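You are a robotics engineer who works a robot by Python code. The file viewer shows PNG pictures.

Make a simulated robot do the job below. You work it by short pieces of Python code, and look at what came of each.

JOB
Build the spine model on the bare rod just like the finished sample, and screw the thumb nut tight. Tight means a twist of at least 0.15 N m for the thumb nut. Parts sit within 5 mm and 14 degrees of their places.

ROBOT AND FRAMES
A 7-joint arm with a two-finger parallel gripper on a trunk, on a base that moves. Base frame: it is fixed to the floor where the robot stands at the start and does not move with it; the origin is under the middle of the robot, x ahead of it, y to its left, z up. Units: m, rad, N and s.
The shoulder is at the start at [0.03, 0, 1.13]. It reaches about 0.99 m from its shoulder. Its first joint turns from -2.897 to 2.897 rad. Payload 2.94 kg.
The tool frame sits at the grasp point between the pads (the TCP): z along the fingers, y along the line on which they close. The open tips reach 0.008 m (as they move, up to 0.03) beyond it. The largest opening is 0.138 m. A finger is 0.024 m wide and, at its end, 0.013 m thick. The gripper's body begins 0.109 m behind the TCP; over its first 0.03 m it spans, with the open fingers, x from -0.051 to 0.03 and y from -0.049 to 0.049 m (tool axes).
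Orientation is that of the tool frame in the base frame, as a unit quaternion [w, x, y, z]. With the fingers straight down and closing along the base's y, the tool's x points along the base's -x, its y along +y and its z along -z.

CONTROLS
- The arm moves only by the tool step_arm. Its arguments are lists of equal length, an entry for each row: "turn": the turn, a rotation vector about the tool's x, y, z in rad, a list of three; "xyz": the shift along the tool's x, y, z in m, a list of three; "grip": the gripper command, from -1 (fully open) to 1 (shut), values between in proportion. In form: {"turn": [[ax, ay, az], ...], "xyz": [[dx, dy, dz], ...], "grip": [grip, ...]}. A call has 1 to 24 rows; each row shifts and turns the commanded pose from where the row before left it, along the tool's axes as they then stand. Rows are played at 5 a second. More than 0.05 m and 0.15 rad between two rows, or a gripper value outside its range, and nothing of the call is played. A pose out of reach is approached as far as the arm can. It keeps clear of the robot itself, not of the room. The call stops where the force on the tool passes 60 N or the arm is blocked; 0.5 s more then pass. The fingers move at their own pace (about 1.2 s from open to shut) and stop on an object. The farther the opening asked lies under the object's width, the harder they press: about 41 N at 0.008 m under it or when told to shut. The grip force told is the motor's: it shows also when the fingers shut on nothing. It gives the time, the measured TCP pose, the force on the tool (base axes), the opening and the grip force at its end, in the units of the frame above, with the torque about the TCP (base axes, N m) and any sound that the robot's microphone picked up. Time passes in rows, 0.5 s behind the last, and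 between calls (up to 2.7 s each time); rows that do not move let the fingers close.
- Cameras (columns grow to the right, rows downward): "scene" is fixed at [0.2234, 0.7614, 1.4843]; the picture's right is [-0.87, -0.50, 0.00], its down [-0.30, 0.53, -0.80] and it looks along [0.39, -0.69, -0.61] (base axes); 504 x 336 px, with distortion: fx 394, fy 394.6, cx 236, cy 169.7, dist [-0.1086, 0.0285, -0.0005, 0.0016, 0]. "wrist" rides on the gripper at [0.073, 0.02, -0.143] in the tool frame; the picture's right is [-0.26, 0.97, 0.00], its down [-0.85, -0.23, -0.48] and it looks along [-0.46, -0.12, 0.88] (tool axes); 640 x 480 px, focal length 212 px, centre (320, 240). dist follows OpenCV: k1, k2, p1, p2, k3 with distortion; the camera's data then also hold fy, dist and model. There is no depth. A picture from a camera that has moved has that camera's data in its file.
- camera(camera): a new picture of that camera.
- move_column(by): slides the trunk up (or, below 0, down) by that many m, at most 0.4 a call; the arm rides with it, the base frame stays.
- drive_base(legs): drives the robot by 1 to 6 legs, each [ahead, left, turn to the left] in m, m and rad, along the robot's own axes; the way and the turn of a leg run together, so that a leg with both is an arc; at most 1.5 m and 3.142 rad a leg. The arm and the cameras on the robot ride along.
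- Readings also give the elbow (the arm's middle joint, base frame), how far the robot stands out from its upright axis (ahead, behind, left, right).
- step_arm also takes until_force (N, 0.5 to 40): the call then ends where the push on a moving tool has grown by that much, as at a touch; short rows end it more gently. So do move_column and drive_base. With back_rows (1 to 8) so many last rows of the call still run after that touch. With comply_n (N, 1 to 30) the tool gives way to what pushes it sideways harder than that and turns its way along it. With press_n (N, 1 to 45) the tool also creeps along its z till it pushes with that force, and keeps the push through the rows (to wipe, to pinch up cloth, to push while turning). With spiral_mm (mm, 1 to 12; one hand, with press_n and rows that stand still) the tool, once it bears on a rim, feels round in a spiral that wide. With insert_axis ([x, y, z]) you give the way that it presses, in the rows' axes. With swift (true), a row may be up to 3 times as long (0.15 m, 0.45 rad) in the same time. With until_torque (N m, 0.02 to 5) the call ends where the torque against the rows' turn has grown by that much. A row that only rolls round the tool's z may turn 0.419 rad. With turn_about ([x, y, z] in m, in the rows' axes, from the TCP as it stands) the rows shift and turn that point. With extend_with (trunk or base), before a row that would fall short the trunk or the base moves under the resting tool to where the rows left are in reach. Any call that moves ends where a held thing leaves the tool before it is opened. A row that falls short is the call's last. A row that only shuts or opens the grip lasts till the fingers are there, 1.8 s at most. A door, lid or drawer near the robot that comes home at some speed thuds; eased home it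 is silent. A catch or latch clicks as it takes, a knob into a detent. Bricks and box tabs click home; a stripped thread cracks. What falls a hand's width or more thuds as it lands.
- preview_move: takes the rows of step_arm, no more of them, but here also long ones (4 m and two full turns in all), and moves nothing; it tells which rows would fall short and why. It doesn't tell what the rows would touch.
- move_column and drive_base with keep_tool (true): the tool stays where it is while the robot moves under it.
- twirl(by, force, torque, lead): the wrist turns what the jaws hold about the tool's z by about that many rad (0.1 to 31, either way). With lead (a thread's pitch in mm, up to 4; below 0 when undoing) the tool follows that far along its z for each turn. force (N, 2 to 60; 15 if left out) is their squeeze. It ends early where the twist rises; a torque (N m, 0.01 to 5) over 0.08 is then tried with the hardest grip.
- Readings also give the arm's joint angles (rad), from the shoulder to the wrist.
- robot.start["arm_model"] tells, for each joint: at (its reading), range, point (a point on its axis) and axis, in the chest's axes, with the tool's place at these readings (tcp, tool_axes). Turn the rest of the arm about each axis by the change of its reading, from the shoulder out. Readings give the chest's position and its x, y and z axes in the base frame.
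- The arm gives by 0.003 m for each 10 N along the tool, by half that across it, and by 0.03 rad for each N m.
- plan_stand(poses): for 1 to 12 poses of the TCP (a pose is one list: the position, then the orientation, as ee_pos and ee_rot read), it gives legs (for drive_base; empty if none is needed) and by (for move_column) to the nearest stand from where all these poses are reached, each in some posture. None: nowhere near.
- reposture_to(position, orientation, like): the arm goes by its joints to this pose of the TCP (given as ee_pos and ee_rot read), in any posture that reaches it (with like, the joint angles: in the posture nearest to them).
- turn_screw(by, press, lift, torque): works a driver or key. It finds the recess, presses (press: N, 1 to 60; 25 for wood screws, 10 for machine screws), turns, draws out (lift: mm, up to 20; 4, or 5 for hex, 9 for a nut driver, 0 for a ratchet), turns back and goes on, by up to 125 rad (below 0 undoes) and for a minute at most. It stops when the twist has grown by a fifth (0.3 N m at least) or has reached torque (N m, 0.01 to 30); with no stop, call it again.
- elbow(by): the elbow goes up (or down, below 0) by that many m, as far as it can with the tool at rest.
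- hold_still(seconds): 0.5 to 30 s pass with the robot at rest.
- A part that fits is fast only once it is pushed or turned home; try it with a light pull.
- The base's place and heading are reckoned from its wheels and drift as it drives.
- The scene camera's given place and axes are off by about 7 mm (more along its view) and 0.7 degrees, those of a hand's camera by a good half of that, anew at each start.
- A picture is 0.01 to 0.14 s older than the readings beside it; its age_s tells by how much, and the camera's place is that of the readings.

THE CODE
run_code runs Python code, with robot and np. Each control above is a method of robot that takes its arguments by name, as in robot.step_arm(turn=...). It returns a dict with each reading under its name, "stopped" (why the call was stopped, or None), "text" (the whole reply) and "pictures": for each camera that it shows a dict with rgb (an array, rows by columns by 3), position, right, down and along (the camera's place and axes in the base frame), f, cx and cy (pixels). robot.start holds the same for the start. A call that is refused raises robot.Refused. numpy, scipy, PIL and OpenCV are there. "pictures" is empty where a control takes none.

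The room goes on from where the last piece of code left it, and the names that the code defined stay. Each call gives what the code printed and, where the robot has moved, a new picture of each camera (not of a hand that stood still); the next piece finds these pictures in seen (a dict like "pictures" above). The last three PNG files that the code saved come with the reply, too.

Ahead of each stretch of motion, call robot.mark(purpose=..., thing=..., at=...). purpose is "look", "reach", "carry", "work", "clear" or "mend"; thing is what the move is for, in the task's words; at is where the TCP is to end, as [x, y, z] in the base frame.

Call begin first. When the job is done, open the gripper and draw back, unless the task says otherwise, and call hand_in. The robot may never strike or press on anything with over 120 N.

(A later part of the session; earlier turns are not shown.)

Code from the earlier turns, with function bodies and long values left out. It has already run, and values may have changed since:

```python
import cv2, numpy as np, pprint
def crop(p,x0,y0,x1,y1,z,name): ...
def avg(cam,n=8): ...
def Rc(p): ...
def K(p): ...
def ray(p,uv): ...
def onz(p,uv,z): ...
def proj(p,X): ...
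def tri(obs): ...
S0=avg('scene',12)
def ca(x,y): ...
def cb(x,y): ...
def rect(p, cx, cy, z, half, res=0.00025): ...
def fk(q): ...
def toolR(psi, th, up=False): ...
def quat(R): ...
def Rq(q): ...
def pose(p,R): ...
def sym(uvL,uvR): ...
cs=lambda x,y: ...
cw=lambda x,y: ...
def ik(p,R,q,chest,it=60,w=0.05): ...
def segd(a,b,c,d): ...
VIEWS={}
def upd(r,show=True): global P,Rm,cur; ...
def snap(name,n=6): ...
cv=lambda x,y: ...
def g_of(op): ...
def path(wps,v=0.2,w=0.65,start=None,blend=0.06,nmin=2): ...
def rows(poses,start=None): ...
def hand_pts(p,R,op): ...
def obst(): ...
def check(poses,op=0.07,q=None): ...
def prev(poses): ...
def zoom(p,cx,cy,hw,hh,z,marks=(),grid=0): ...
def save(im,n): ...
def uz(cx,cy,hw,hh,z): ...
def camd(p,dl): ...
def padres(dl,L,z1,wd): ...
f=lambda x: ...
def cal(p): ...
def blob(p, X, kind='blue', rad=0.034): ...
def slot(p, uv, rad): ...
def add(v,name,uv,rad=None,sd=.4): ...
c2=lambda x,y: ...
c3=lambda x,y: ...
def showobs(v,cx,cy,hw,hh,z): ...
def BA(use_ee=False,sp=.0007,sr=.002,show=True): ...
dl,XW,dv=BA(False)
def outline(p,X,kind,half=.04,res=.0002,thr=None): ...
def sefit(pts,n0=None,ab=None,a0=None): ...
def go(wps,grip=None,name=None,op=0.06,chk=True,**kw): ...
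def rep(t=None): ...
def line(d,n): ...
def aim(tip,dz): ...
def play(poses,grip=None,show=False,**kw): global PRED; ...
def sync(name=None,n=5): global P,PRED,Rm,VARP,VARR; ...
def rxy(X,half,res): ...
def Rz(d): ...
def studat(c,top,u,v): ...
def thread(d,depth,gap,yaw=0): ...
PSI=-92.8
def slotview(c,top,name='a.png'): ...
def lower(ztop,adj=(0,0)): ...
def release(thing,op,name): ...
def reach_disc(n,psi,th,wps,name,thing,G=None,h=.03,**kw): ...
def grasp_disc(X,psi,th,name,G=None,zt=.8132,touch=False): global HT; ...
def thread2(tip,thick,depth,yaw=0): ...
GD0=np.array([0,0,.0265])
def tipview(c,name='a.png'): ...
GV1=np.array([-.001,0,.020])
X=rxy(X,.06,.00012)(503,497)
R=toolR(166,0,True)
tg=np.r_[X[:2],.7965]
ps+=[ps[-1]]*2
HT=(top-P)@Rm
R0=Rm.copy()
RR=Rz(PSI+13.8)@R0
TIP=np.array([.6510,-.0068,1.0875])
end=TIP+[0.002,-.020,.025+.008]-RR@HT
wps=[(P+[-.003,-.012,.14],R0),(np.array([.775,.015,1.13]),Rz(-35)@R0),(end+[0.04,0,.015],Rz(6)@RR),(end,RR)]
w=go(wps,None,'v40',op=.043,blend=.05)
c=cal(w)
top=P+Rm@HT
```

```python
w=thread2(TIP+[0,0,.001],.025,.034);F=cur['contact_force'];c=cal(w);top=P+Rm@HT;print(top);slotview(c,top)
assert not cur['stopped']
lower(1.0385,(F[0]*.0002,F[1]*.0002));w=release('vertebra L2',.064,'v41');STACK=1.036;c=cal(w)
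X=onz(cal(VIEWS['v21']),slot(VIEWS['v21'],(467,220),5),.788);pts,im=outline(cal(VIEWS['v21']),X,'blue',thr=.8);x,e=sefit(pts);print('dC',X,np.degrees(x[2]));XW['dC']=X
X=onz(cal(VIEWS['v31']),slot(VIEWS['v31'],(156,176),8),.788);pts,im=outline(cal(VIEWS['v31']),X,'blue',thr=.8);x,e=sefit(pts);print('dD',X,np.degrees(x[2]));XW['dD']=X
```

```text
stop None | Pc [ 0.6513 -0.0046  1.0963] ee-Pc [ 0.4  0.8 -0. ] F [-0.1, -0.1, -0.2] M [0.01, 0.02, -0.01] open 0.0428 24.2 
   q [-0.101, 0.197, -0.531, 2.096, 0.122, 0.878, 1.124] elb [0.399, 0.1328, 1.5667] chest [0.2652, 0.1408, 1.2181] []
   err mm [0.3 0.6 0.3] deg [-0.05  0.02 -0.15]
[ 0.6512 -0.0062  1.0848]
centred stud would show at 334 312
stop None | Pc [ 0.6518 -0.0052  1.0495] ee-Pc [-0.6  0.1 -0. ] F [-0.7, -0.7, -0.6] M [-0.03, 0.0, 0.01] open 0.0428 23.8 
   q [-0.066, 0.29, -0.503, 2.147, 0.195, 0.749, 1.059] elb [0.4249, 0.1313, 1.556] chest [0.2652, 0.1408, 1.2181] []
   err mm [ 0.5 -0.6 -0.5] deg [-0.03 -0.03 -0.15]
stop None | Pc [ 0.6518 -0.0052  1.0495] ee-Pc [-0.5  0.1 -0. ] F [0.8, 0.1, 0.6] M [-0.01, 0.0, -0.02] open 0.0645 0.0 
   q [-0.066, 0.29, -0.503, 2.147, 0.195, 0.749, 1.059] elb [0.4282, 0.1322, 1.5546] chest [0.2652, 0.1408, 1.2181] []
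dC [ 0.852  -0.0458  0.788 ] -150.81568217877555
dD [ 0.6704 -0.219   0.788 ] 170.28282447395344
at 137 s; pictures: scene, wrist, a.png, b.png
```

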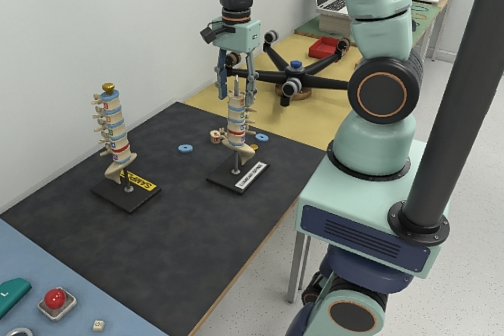

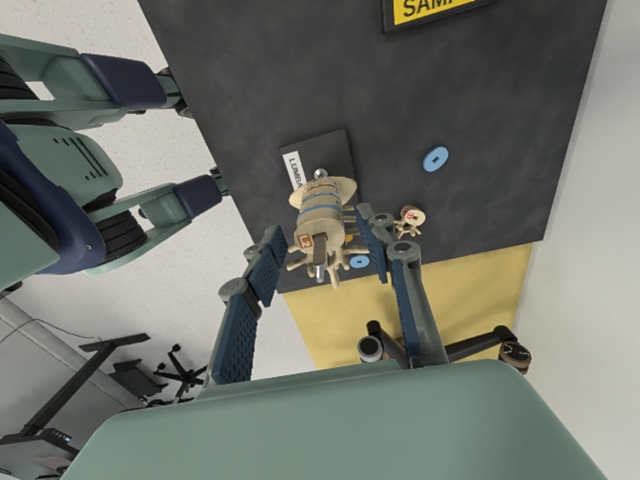

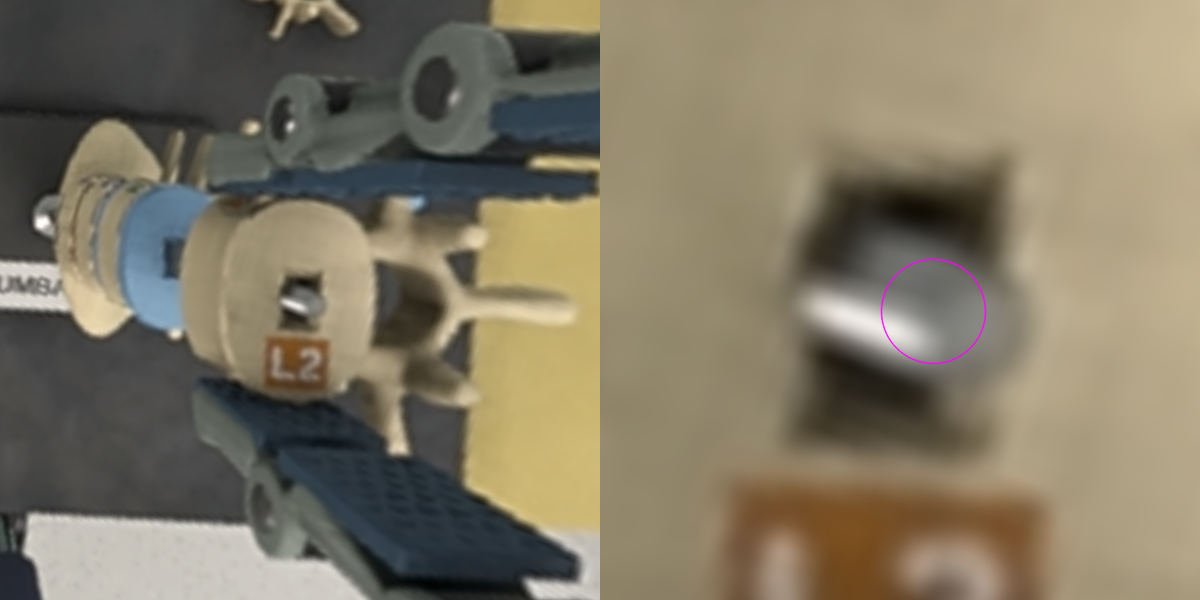

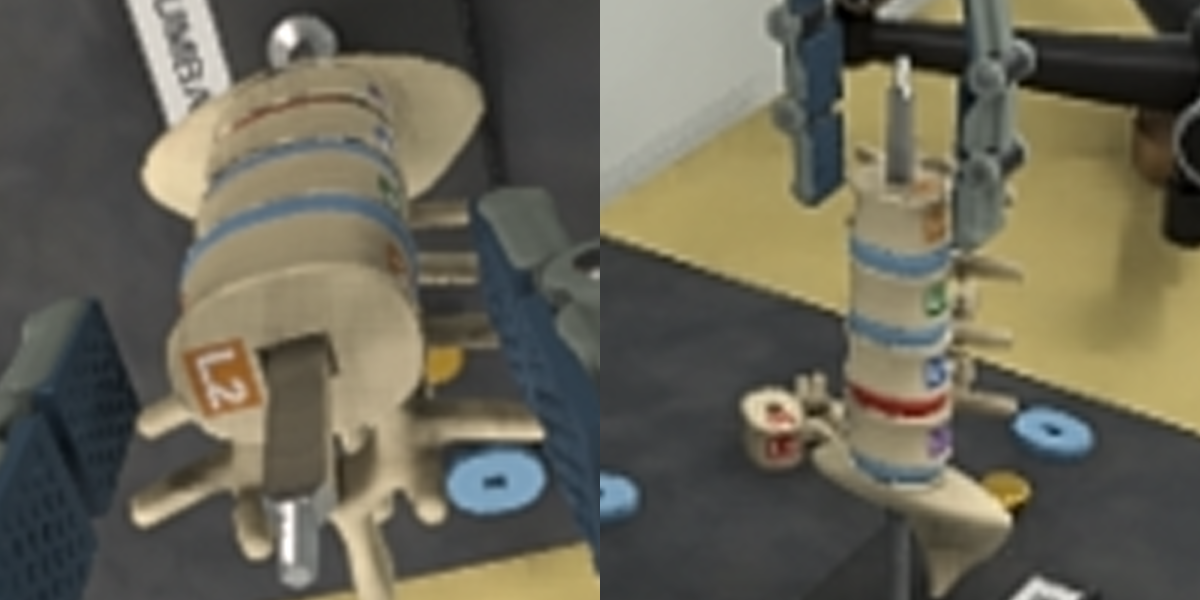

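```python
TIP=np.array([.6511,-.0066,1.0893])
R=toolR(119,0,True);tg=np.r_[XW['dC'][:2],.7845]
wps=[(P+[0,0,.075],Rm.copy()),(np.array([.72,-.02,1.15]),toolR(97,0,True)),(np.array([.83,-.043,1.04]),toolR(113,0,True))]
ps=path(wps+[(tg-R@GD0+[0,0,.03],R)],blend=.05);q=check(ps[2:],.064);q=check([(tg-R@GD0,R)],.064,q);prev(ps+[(tg-R@GD0,R)])
pts=fk(q)[2]+np.array(cur['chest position']);print(pts[3],pts[5])
S=avg('scene',4);save(zoom(S,300,60,110,60,5),'a.png')
```

```text
rows 14 hand clear (np.float64(0.008), 1, 0, 'rod') forearm clear (np.float64(0.095), 13, 'rod') ikerr 0.0000 q end [ 0.27  1.08 -0.09  1.35  0.12  0.71  0.66]
rows 1 hand clear (np.float64(0.086), 0, 3, 'sacrum') forearm clear (np.float64(0.079), 0, 'rod') ikerr 0.0000 q end [ 0.27  1.15 -0.08  1.32  0.12  0.68  0.67]
every row is in reach
[0.6241 0.0458 1.3348] [ 0.8519 -0.0458  1.083 ]
at 137 s; pictures: scene, wrist, a.png
```

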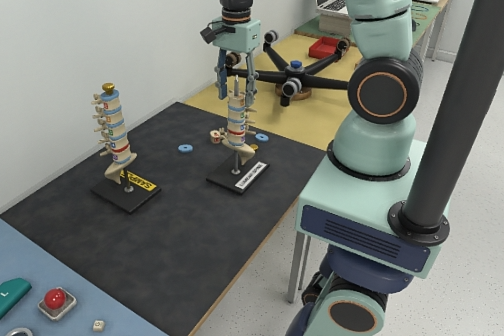

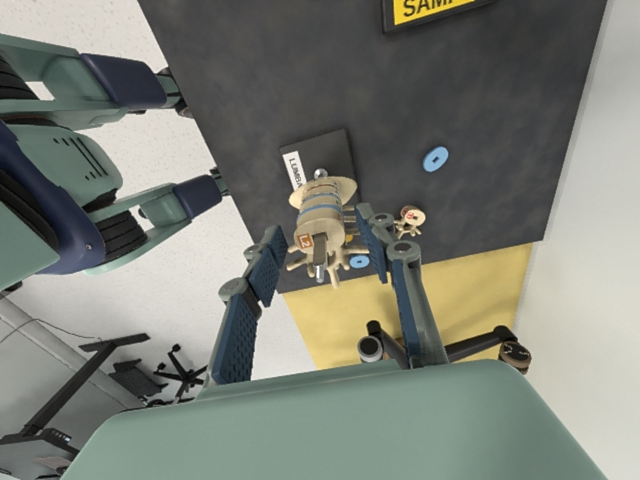

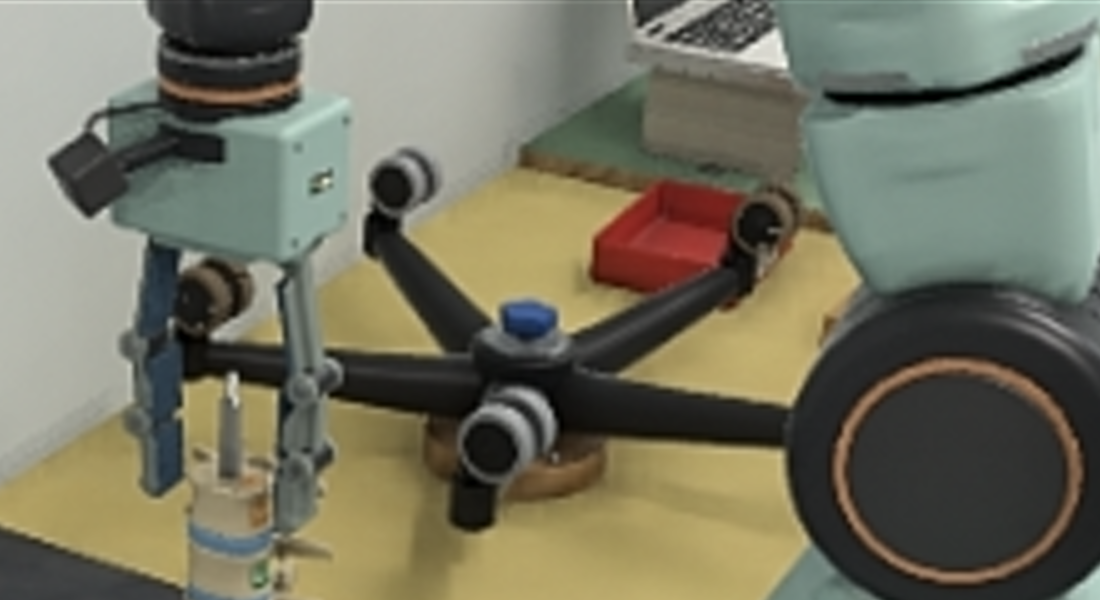

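```python
wps=[(P+[0,0,.105],Rm.copy()),(np.array([.73,-.022,1.165]),toolR(97,0,True)),(np.array([.83,-.043,1.04]),toolR(113,0,True))]
X,x=reach_disc('dC',119,0,wps,'v42','fourth blue disc',G=GD0,blend=.04)
```

```text
rows 17 hand clear (np.float64(0.0), 0, 0, 'stack') forearm clear (np.float64(0.094), 16, 'rod') ikerr 0.0000 q end [ 0.29  1.08 -0.06  1.35  0.08  0.71  0.69]
stop None | Pc [ 0.8502 -0.0443  0.8396] ee-Pc [ 0.1  0.  -0.2] F [1.0, -0.4, 0.4] M [-0.01, 0.0, -0.02] open 0.0622 0.2 
   q [0.171, 1.101, -0.241, 1.354, 0.328, 0.731, 0.527] elb [0.6264, 0.0736, 1.3524] chest [0.2652, 0.1408, 1.2181] []
   err mm [-1.8  1.4 -0.4] deg [0.27 0.18 0.21]
[ 0.8543 -0.0471  0.788 ] [ 0.8547 -0.0467  3.693   0.0208  0.0158  2.4083] 211.5932150679811 0.0856435736578229
at 140 s; pictures: scene, wrist, a.png
```

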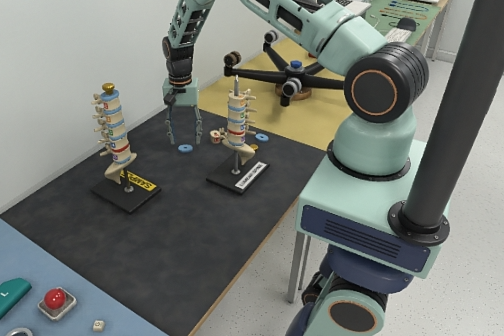

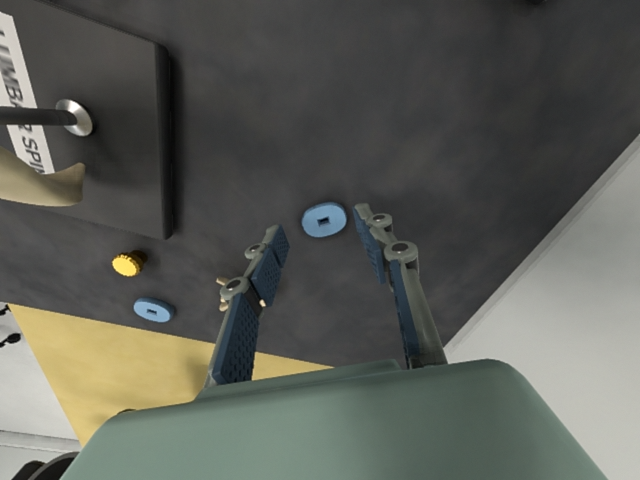

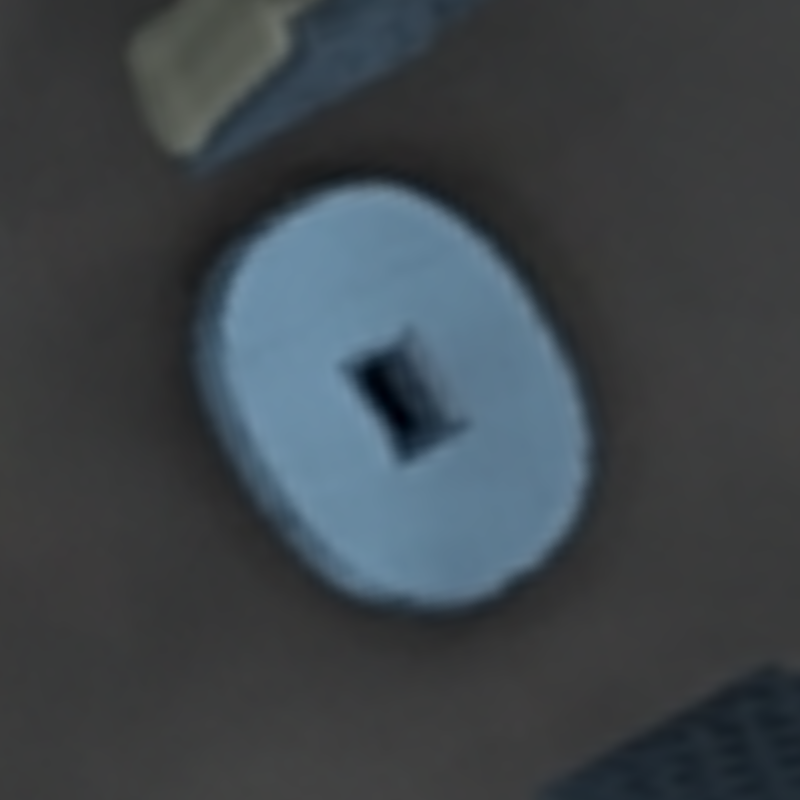

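```python
w,c,top=grasp_disc([.8546,-.0476],120.5,0,'v43',G=GD0,zt=.8122)
```

```text
stop None | Pc [ 0.8548 -0.0475  0.8122] ee-Pc [ 0.8  0.6 -0.4] F [0.5, 0.0, 0.6] M [-0.02, -0.01, 0.01] open 0.0448 24.2 
   q [0.178, 1.168, -0.234, 1.302, 0.323, 0.709, 0.515] elb [0.6331, 0.072, 1.3297] chest [0.2652, 0.1408, 1.2181] []
[ 0.854  -0.0471  0.7885]
at 143 s; pictures: scene, wrist, a.png
```

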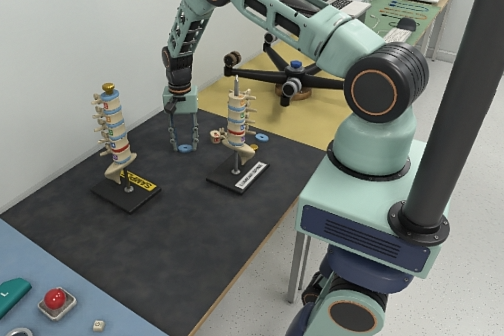

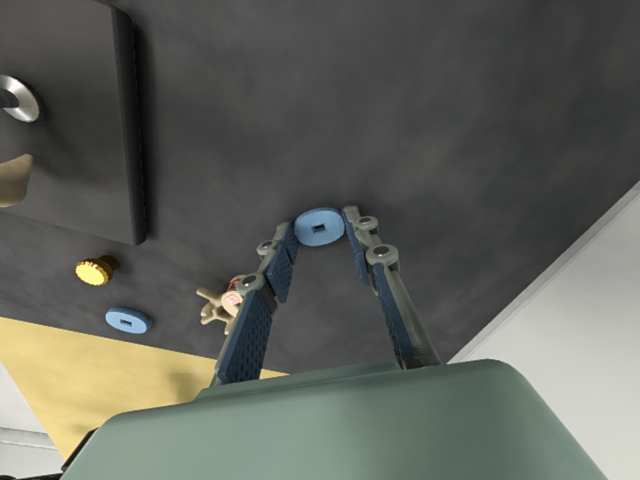

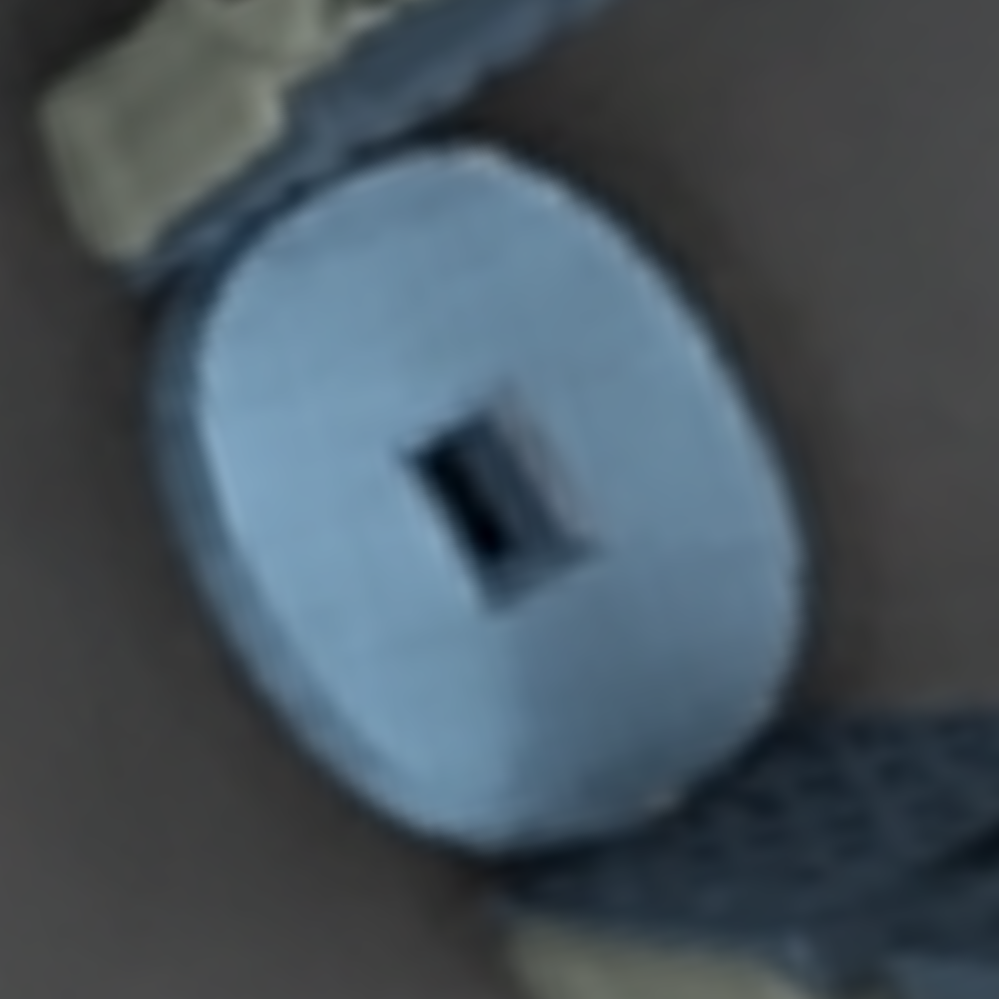

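```python
top=rxy(top,.03,.00006)(501,500);HT=(top-P)@Rm;print(HT)
R0=Rm.copy();RR=Rz(PSI+90-29.8)@R0
robot.mark(purpose='carry',thing='fourth blue disc',at=[0.651,-0.006,1.07])
end=TIP+[0.002,-.019,.0085+.007]-RR@HT
wps=[(P+[-.012,0,.12],R0),(np.array([.78,-.04,1.12]),Rz(-18)@R0),(end+[0.045,-.003,.015],Rz(3)@RR),(end,RR)]
w=go(wps,None,'v44',op=.045,blend=.05);c=cal(w);top=P+Rm@HT;print(top)
tipview(c)
```

```text
[ 0.0008 -0.0005  0.0237]
rows 14 hand clear (np.float64(0.016), 12, 0, 'rod') forearm clear (np.float64(0.086), 0, 'rod') ikerr 0.0000 q end [ 0.2   0.15 -0.25  2.02  0.04  0.97  1.13]
stop None | Pc [ 0.6533 -0.0254  1.1288] ee-Pc [0.3 0.6 0.1] F [-0.4, -0.2, -0.1] M [0.0, -0.01, -0.03] open 0.0448 24.0 
   q [-0.063, 0.169, -0.539, 2.023, 0.103, 0.974, 1.08] elb [0.3855, 0.13, 1.5686] chest [0.265, 0.1408, 1.2181] []
   err mm [-0.3  1.   0.4] deg [-0.03 -0.29 -0.24]
[ 0.6529 -0.0246  1.1052]
at 146 s; pictures: scene, wrist, a.png
```

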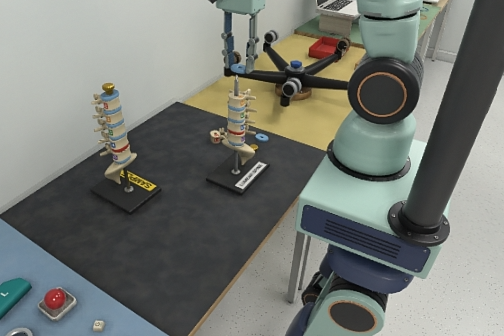

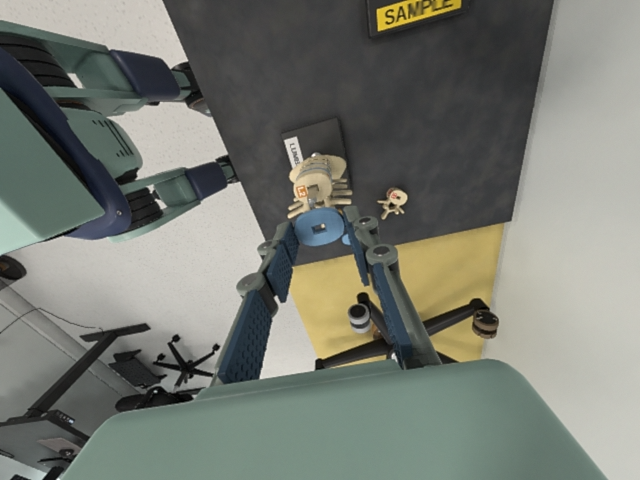

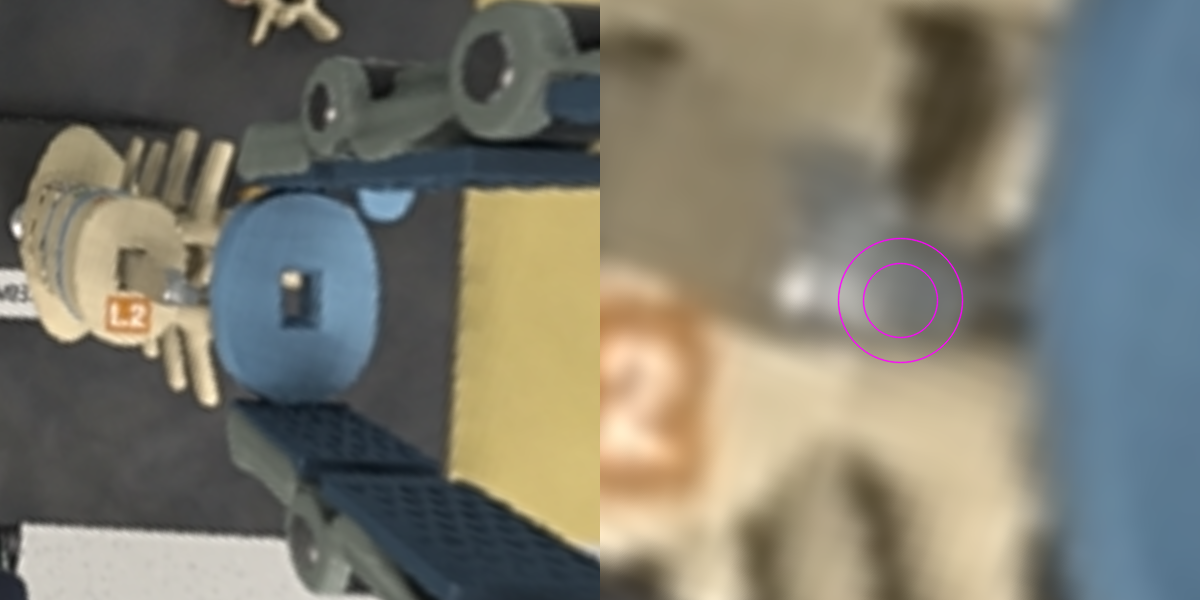

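```python
w=thread2(TIP+[0.0002,0,0],.0085,.030);F=cur['contact_force']
assert not cur['stopped']
lower(1.047,(F[0]*.0002,F[1]*.0002));w=release('fourth blue disc',.066,'v45');STACK=1.0445
cc=cal(VIEWS['v33']);X=onz(cc,slot(VIEWS['v33'],(196,119),4),.805);print(X,onz(cal(VIEWS['v25']),slot(VIEWS['v25'],(225,172),3.5),.805));XW['L1']=X;save(rect(cc,*X,.06,.0002),'a.png')
```

```text
stop None | Pc [ 0.6519 -0.0079  1.0966] ee-Pc [ 0.7 -0.1 -1.2] F [-0.7, 2.3, 1.5] M [0.05, 0.06, -0.01] open 0.0448 24.2 
   q [-0.077, 0.201, -0.517, 2.091, 0.127, 0.881, 1.094] elb [0.3967, 0.1326, 1.564] chest [0.2649, 0.1411, 1.2181] []
   err mm [ 0.2 -0.5  0.1] deg [0.05 0.11 0.02]
stop None | Pc [ 0.6517 -0.0076  1.0699] ee-Pc [-0.2 -0.  -0.2] F [0.1, 1.3, 0.6] M [0.03, 0.04, 0.02] open 0.0448 24.2 
   q [-0.061, 0.248, -0.504, 2.124, 0.162, 0.805, 1.065] elb [0.4137, 0.1304, 1.5611] chest [0.2652, 0.1409, 1.2181] []
   err mm [-0.1 -0.2 -0.7] deg [-0.03 -0.07 -0.07]
stop None | Pc [ 0.6518 -0.0078  1.0699] ee-Pc [-0.1 -0.3 -0.2] F [0.6, 0.0, 0.4] M [-0.01, -0.01, -0.05] open 0.0656 0.1 
   q [-0.061, 0.25, -0.504, 2.124, 0.162, 0.806, 1.065] elb [0.4142, 0.1327, 1.5582] chest [0.2652, 0.1408, 1.2181] []
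[ 0.8004 -0.1394  0.805 ] [ 0.8005 -0.1399  0.805 ]
at 150 s; pictures: scene, wrist, b.png, a.png
```

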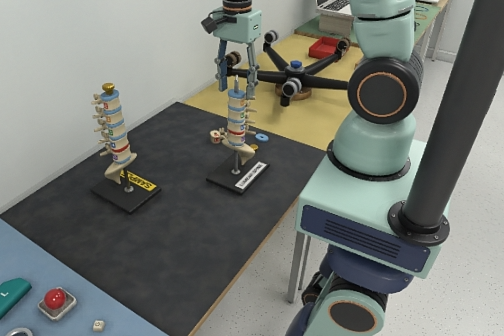

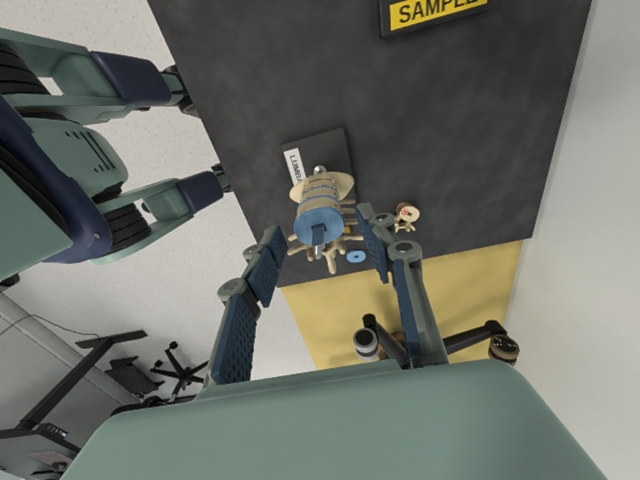

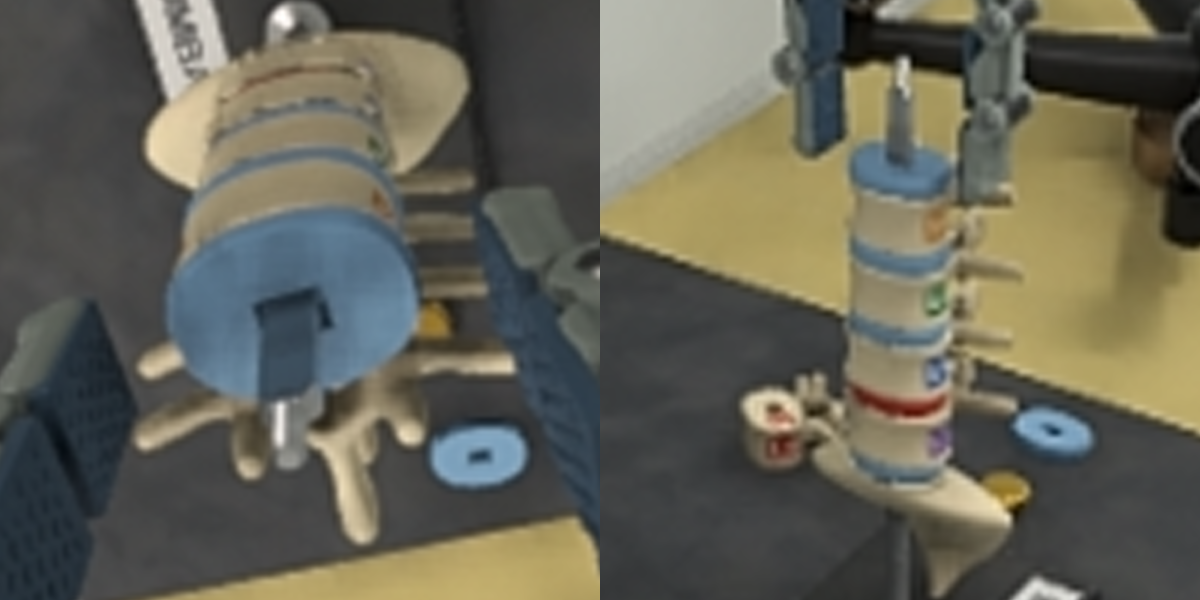

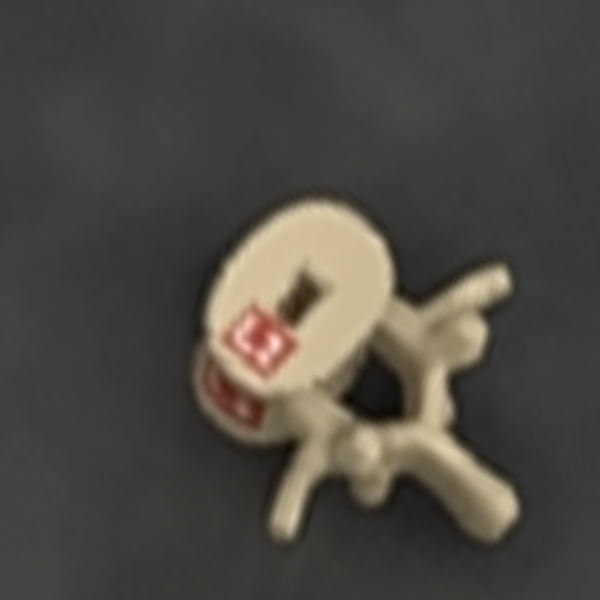

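```python
R=toolR(49.3,0,True);tg=np.r_[XW['L1'][:2],.7965]
wps=[(P+[0,0,.085],Rm.copy()),(np.array([.72,-.06,1.16]),toolR(75,0,True)),(np.array([.79,-.13,1.04]),toolR(55,0,True)),(tg-R@GV1+[0,0,.045],R)]
ps=path(wps,blend=.04);q=check(ps[3:],.064);q=check([(tg-R@GV1,R)],.064,q);prev(ps+[(tg-R@GV1,R)])
robot.mark(purpose='reach',thing='vertebra L1',at=[0.8,-0.139,0.8165])
w=go(wps,g_of(.064),'v46',op=.066,blend=.04,chk=False);c=cal(w)
X=onz(c,slot(w,proj(c,np.r_[XW['L1'][:2],.805]),8),.805);print(X)
save(rect(c,*X,.06,.00012),'a.png')
```

```text
rows 13 hand clear (np.float64(0.033), 0, 0, 'rod') forearm clear (np.float64(0.103), 12, 'rod') ikerr 0.0000 q end [ 0.37  1.03 -0.21  1.42  0.28  0.72  1.59]
rows 1 hand clear (np.float64(0.066), 0, 3, 'sacrum') forearm clear (np.float64(0.079), 0, 'rod') ikerr 0.0000 q end [ 0.38  1.13 -0.19  1.37  0.28  0.67  1.59]
every row is in reach
stop None | Pc [ 0.8017 -0.1386  0.8613] ee-Pc [ 0.8 -0.1  0.1] F [0.2, 0.3, 0.5] M [0.0, 0.03, 0.0] open 0.0641 0.0 
   q [0.223, 1.08, -0.438, 1.403, 0.55, 0.782, 1.426] elb [0.6165, 0.0507, 1.3601] chest [0.2653, 0.1409, 1.2181] []
   err mm [ 0.6  0.1 -0.2] deg [-0.19  0.16 -0.05]
[ 0.8009 -0.1402  0.805 ]
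at 154 s; pictures: scene, wrist, a.png
```

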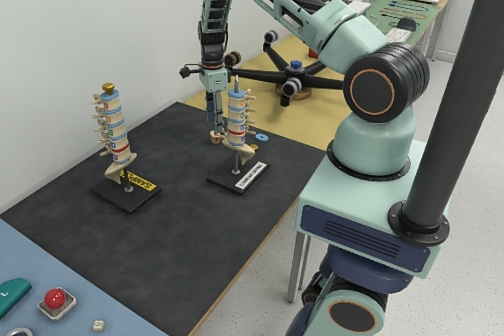

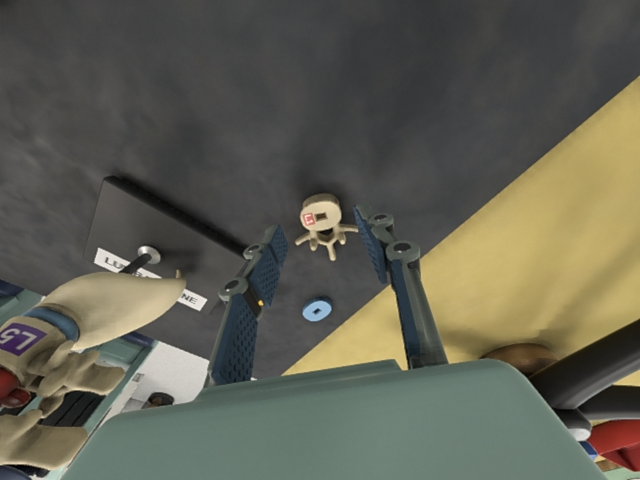

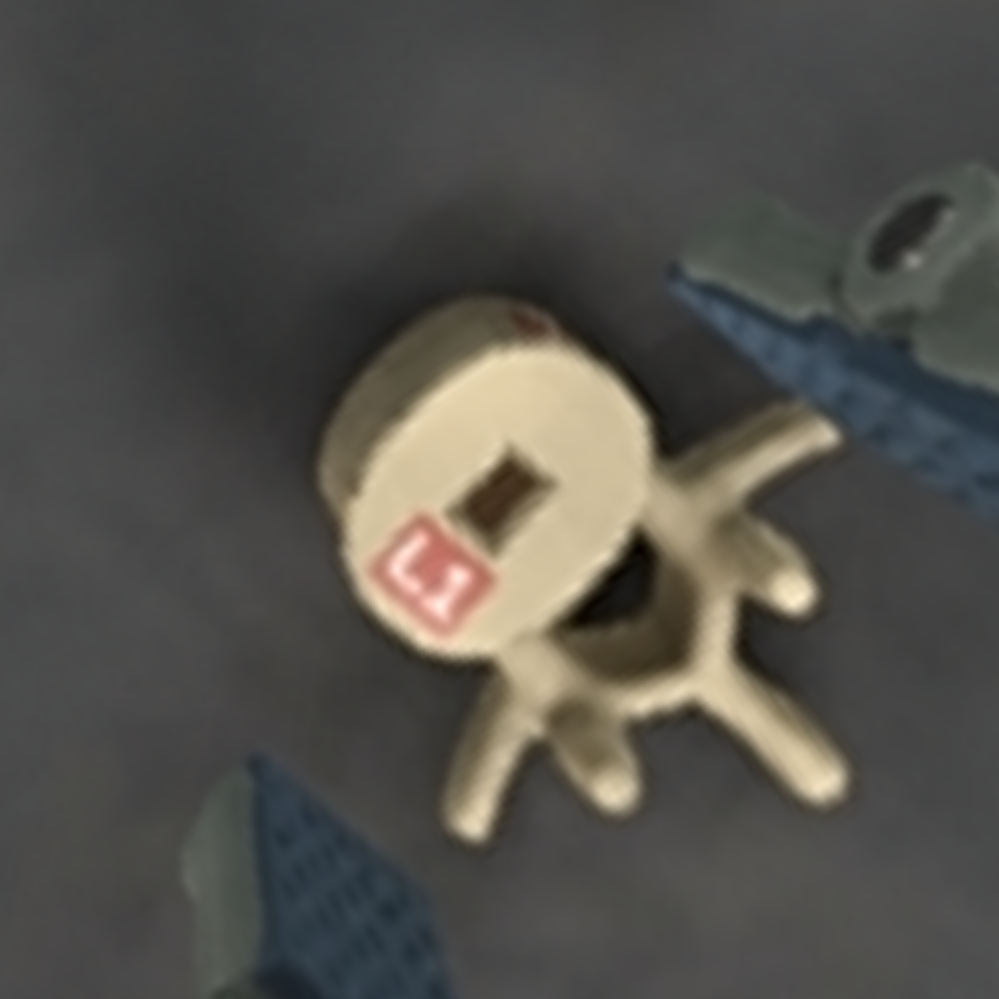

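```python
X=rxy(X,.06,.00012)(501,500);R=toolR(48.5,0,True);GV2=np.array([-.0015,0,.02]);tg=np.r_[X[:2],.7965]
ps=path([(tg-R@GV2,R)],v=.1);ps+=[ps[-1]]*2
r=play(ps,[g_of(.062)]*(len(ps)-2)+[g_of(.0345)]*2);w=sync('v47');rep(ps[-1]);c=cal(w)
top=P+Rm@GV2;top[2]=.805
save(rect(c,*top,.06,.00012),'a.png');print(top)
```

```text
stop None | Pc [ 0.8017 -0.139   0.8171] ee-Pc [0.5 0.6 0.4] F [-1.3, -0.5, -0.3] M [0.01, -0.01, 0.03] open 0.0404 23.4 
   q [0.25, 1.168, -0.405, 1.365, 0.578, 0.73, 1.417] elb [0.6264, 0.0436, 1.3304] chest [0.2652, 0.1408, 1.2181] []
   err mm [-0.1  0.2  0.6] deg [ 0.03 -0.01  0.1 ]
[ 0.8008 -0.1401  0.805 ]
at 156 s; pictures: scene, wrist, a.png
```

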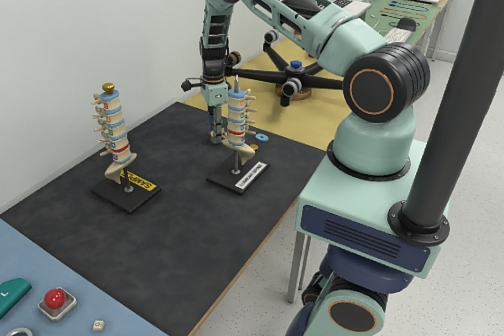

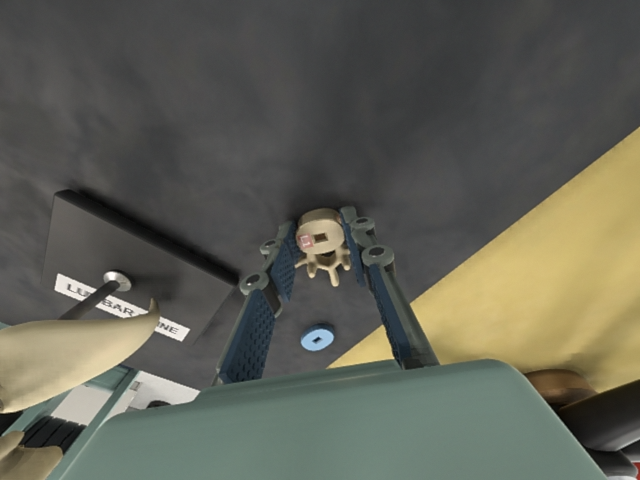

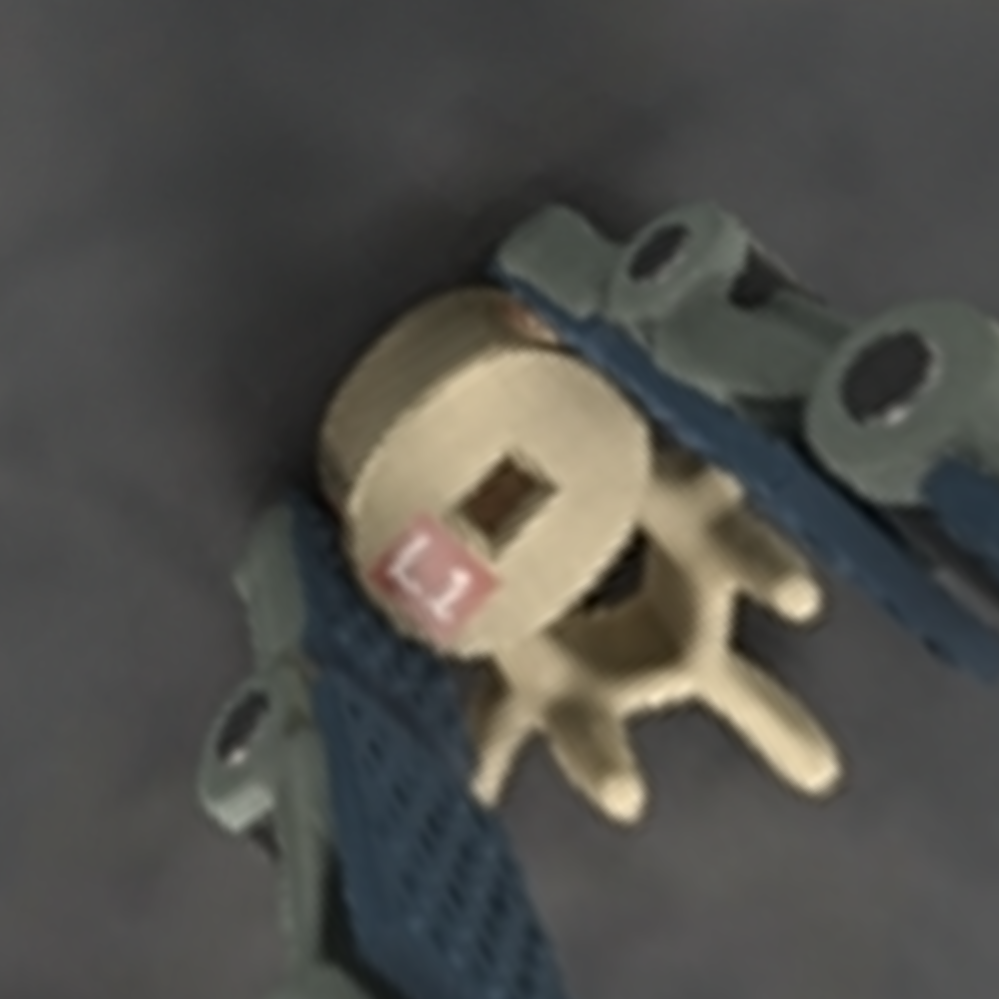

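```python
top=rxy(top,.06,.00012)(502,502);HT=(top-P)@Rm;print(HT)
R0=Rm.copy();RR=Rz(PSI+131.4)@R0
robot.mark(purpose='carry',thing='vertebra L1',at=[0.651,-0.005,1.083])
end=TIP+[0.003,-.019,.025+.007]-RR@HT
wps=[(P+[-.003,0.003,.13],R0),(np.array([.765,-.11,1.12]),Rz(22)@R0),(end+[0.035,-.02,.015],Rz(-3)@RR),(end,RR)]
w=go(wps,None,'v48',op=.041,blend=.05);c=cal(w);top=P+Rm@HT;print(top)
tipview(c)
```

```text
[-0.0018 -0.      0.0121]
rows 14 hand clear (np.float64(0.018), 12, 0, 'rod') forearm clear (np.float64(0.078), 0, 'rod') ikerr 0.0000 q end [ 0.28  0.14 -0.16  2.01  0.03  0.99  1.16]
stop None | Pc [ 0.6531 -0.0239  1.1336] ee-Pc [0.4 0.5 0.8] F [-0.6, -0.4, -1.1] M [0.01, -0.02, -0.01] open 0.0404 23.5 
   q [-0.037, 0.162, -0.506, 2.011, 0.089, 0.995, 1.105] elb [0.383, 0.1306, 1.5705] chest [0.2652, 0.1408, 1.2181] []
   err mm [-1.1 -0.1  0.2] deg [-0.03  0.15 -0.03]
[ 0.6529 -0.0257  1.1215]
at 159 s; pictures: scene, wrist, a.png
```

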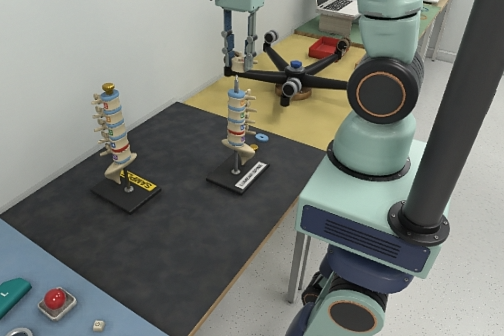

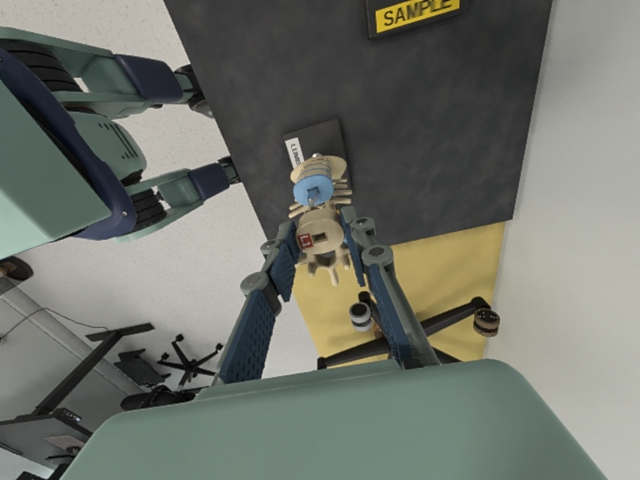

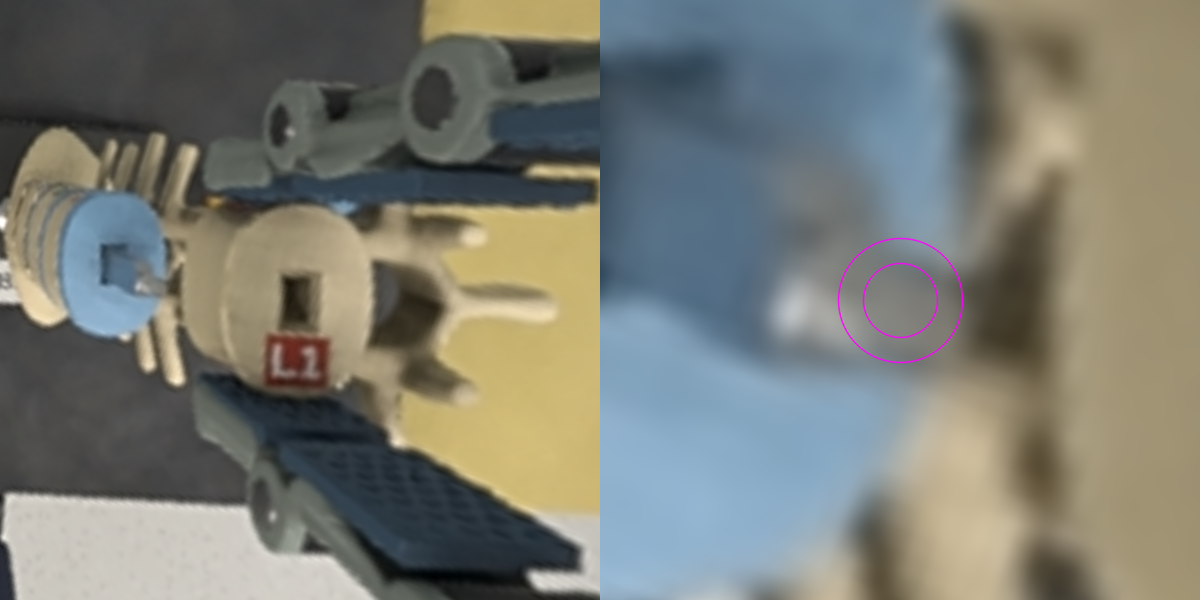

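```python
w=thread2(TIP+[-0.0004,0,0],.025,.054);c=cal(w);top=P+Rm@HT;print(top);slotview(c,top)
S=avg('scene',6);save(zoom(S,236,105,50,50,8),'b.png')
```

```text
stop stopped in row 15: the force on the tool changed by as much as was asked; the commanded pose now lies on the row's line, as far along as the tool got | Pc [ 0.6524 -0.0056  1.0834] ee-Pc [ 0.5 -0.4 -0.3] F [-0.3, 0.7, 1.9] M [0.01, -0.02, -0.01] open 0.0404 23.8 
   q [-0.045, 0.222, -0.476, 2.108, 0.133, 0.845, 1.11] elb [0.4051, 0.1295, 1.5619] chest [0.2651, 0.1408, 1.218] []
   err mm [ 1.5 -0.8  6.1] deg [-0.03 -0.09 -0.05]
[ 0.6522 -0.0074  1.0714]
centred stud would show at 552 388
at 163 s; pictures: scene, wrist, a.png, b.png
```

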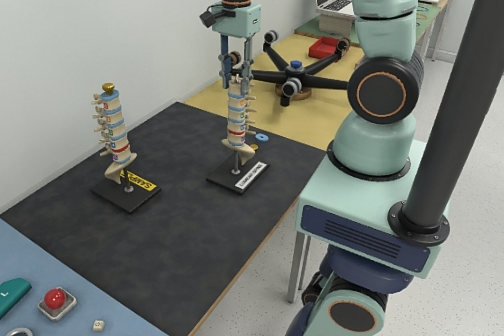

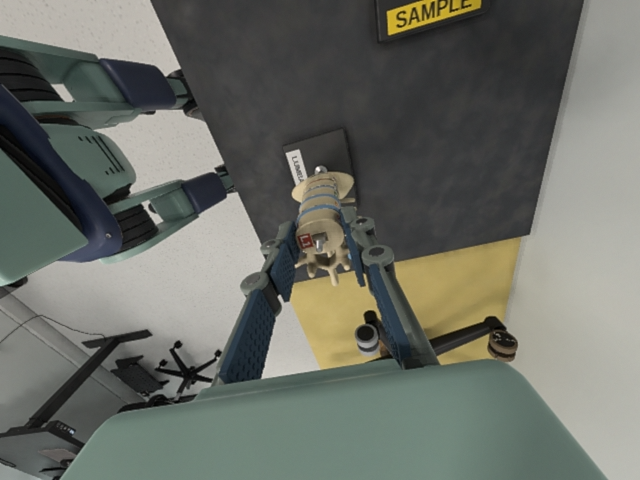

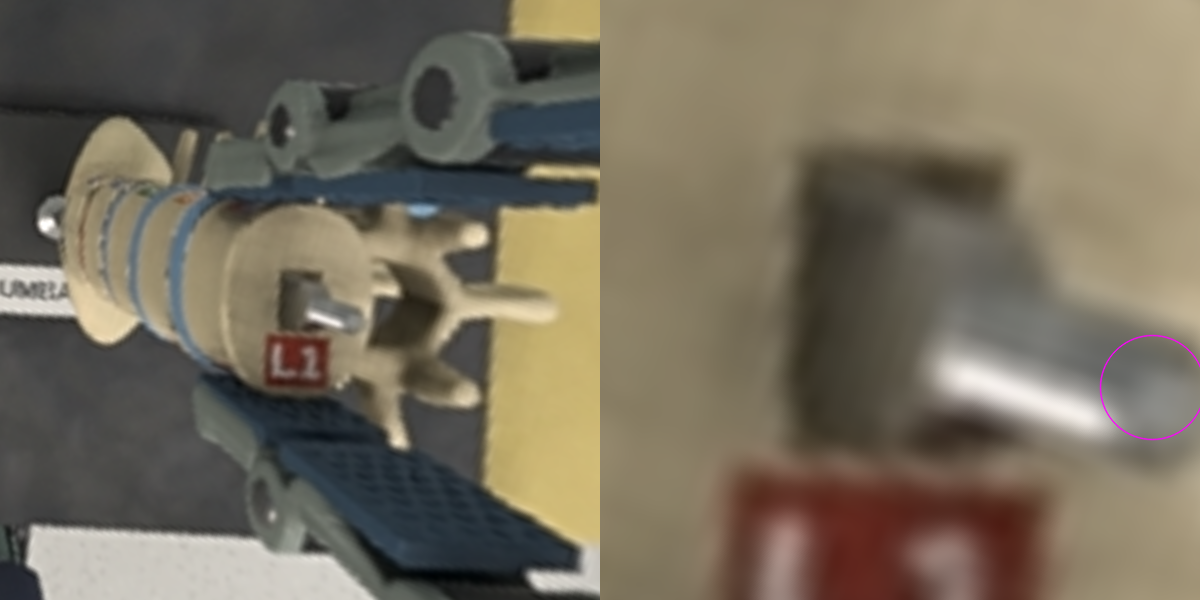

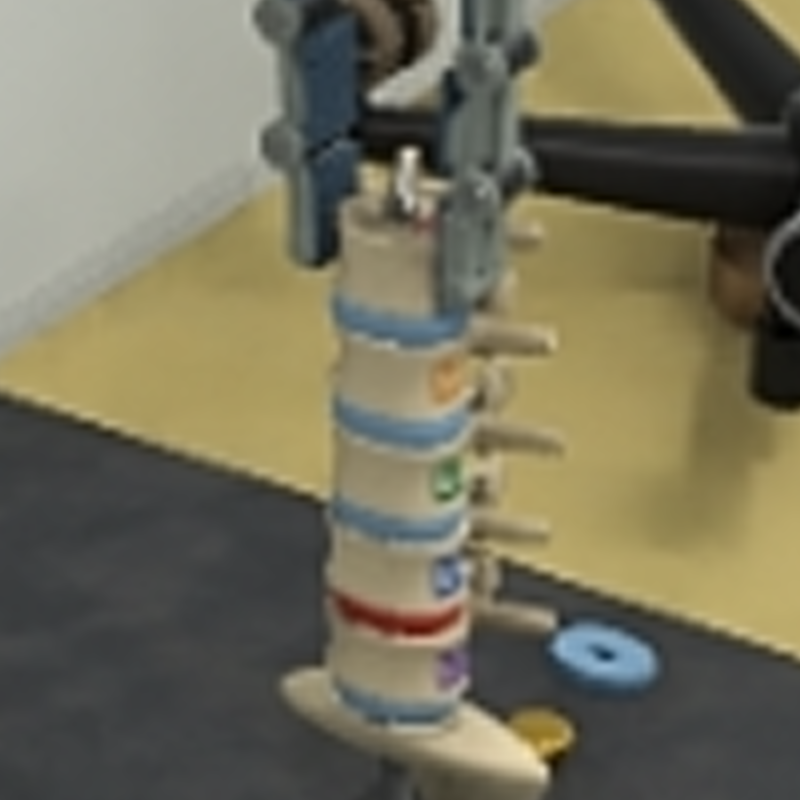

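```python
w=release('vertebra L1',.062,'v49');STACK=1.071
print('caster',tri([(cal(VIEWS['v48']),(360,317)),(S0,(292,88))]))
R=toolR(79,0,True);XW['dD']=np.array([.672,-.2195,.788]);tg=np.r_[XW['dD'][:2],.7845]
wps=[(P+[0,0,.07],Rm.copy()),(np.array([.66,-.12,1.16]),toolR(84,0,True)),(np.array([.67,-.215,1.05]),R)]
ps=path(wps+[(tg-R@GD0+[0,0,.03],R)],blend=.04);q=check(ps[3:],.064);q=check([(tg-R@GD0,R)],.064,q);prev(ps+[(tg-R@GD0,R)])
```

```text
stop None | Pc [ 0.6524 -0.0056  1.0834] ee-Pc [ 0.5 -0.4 -0.3] F [0.0, -0.1, 0.3] M [-0.02, -0.02, 0.0] open 0.0618 0.1 
   q [-0.045, 0.22, -0.476, 2.108, 0.133, 0.845, 1.11] elb [0.4051, 0.1295, 1.5619] chest [0.2652, 0.1408, 1.2181] []
caster (array([ 0.6443, -0.3429,  0.9283]), [array([ 0.2, -0.7]), array([ 0.4, -0.4])])
rows 13 hand clear (np.float64(0.05), 0, 0, 'rod') forearm clear (np.float64(0.093), 12, 'stack') ikerr 0.0000 q end [ 0.64  0.97 -0.17  1.65  0.26  0.55  0.8 ]
rows 1 hand clear (np.float64(0.069), 0, 21, 'stack') forearm clear (np.float64(0.081), 0, 'stack') ikerr 0.0000 q end [ 0.65  1.03 -0.15  1.62  0.27  0.51  0.8 ]
every row is in reach
at 164 s; pictures: scene, wrist, b.png
```

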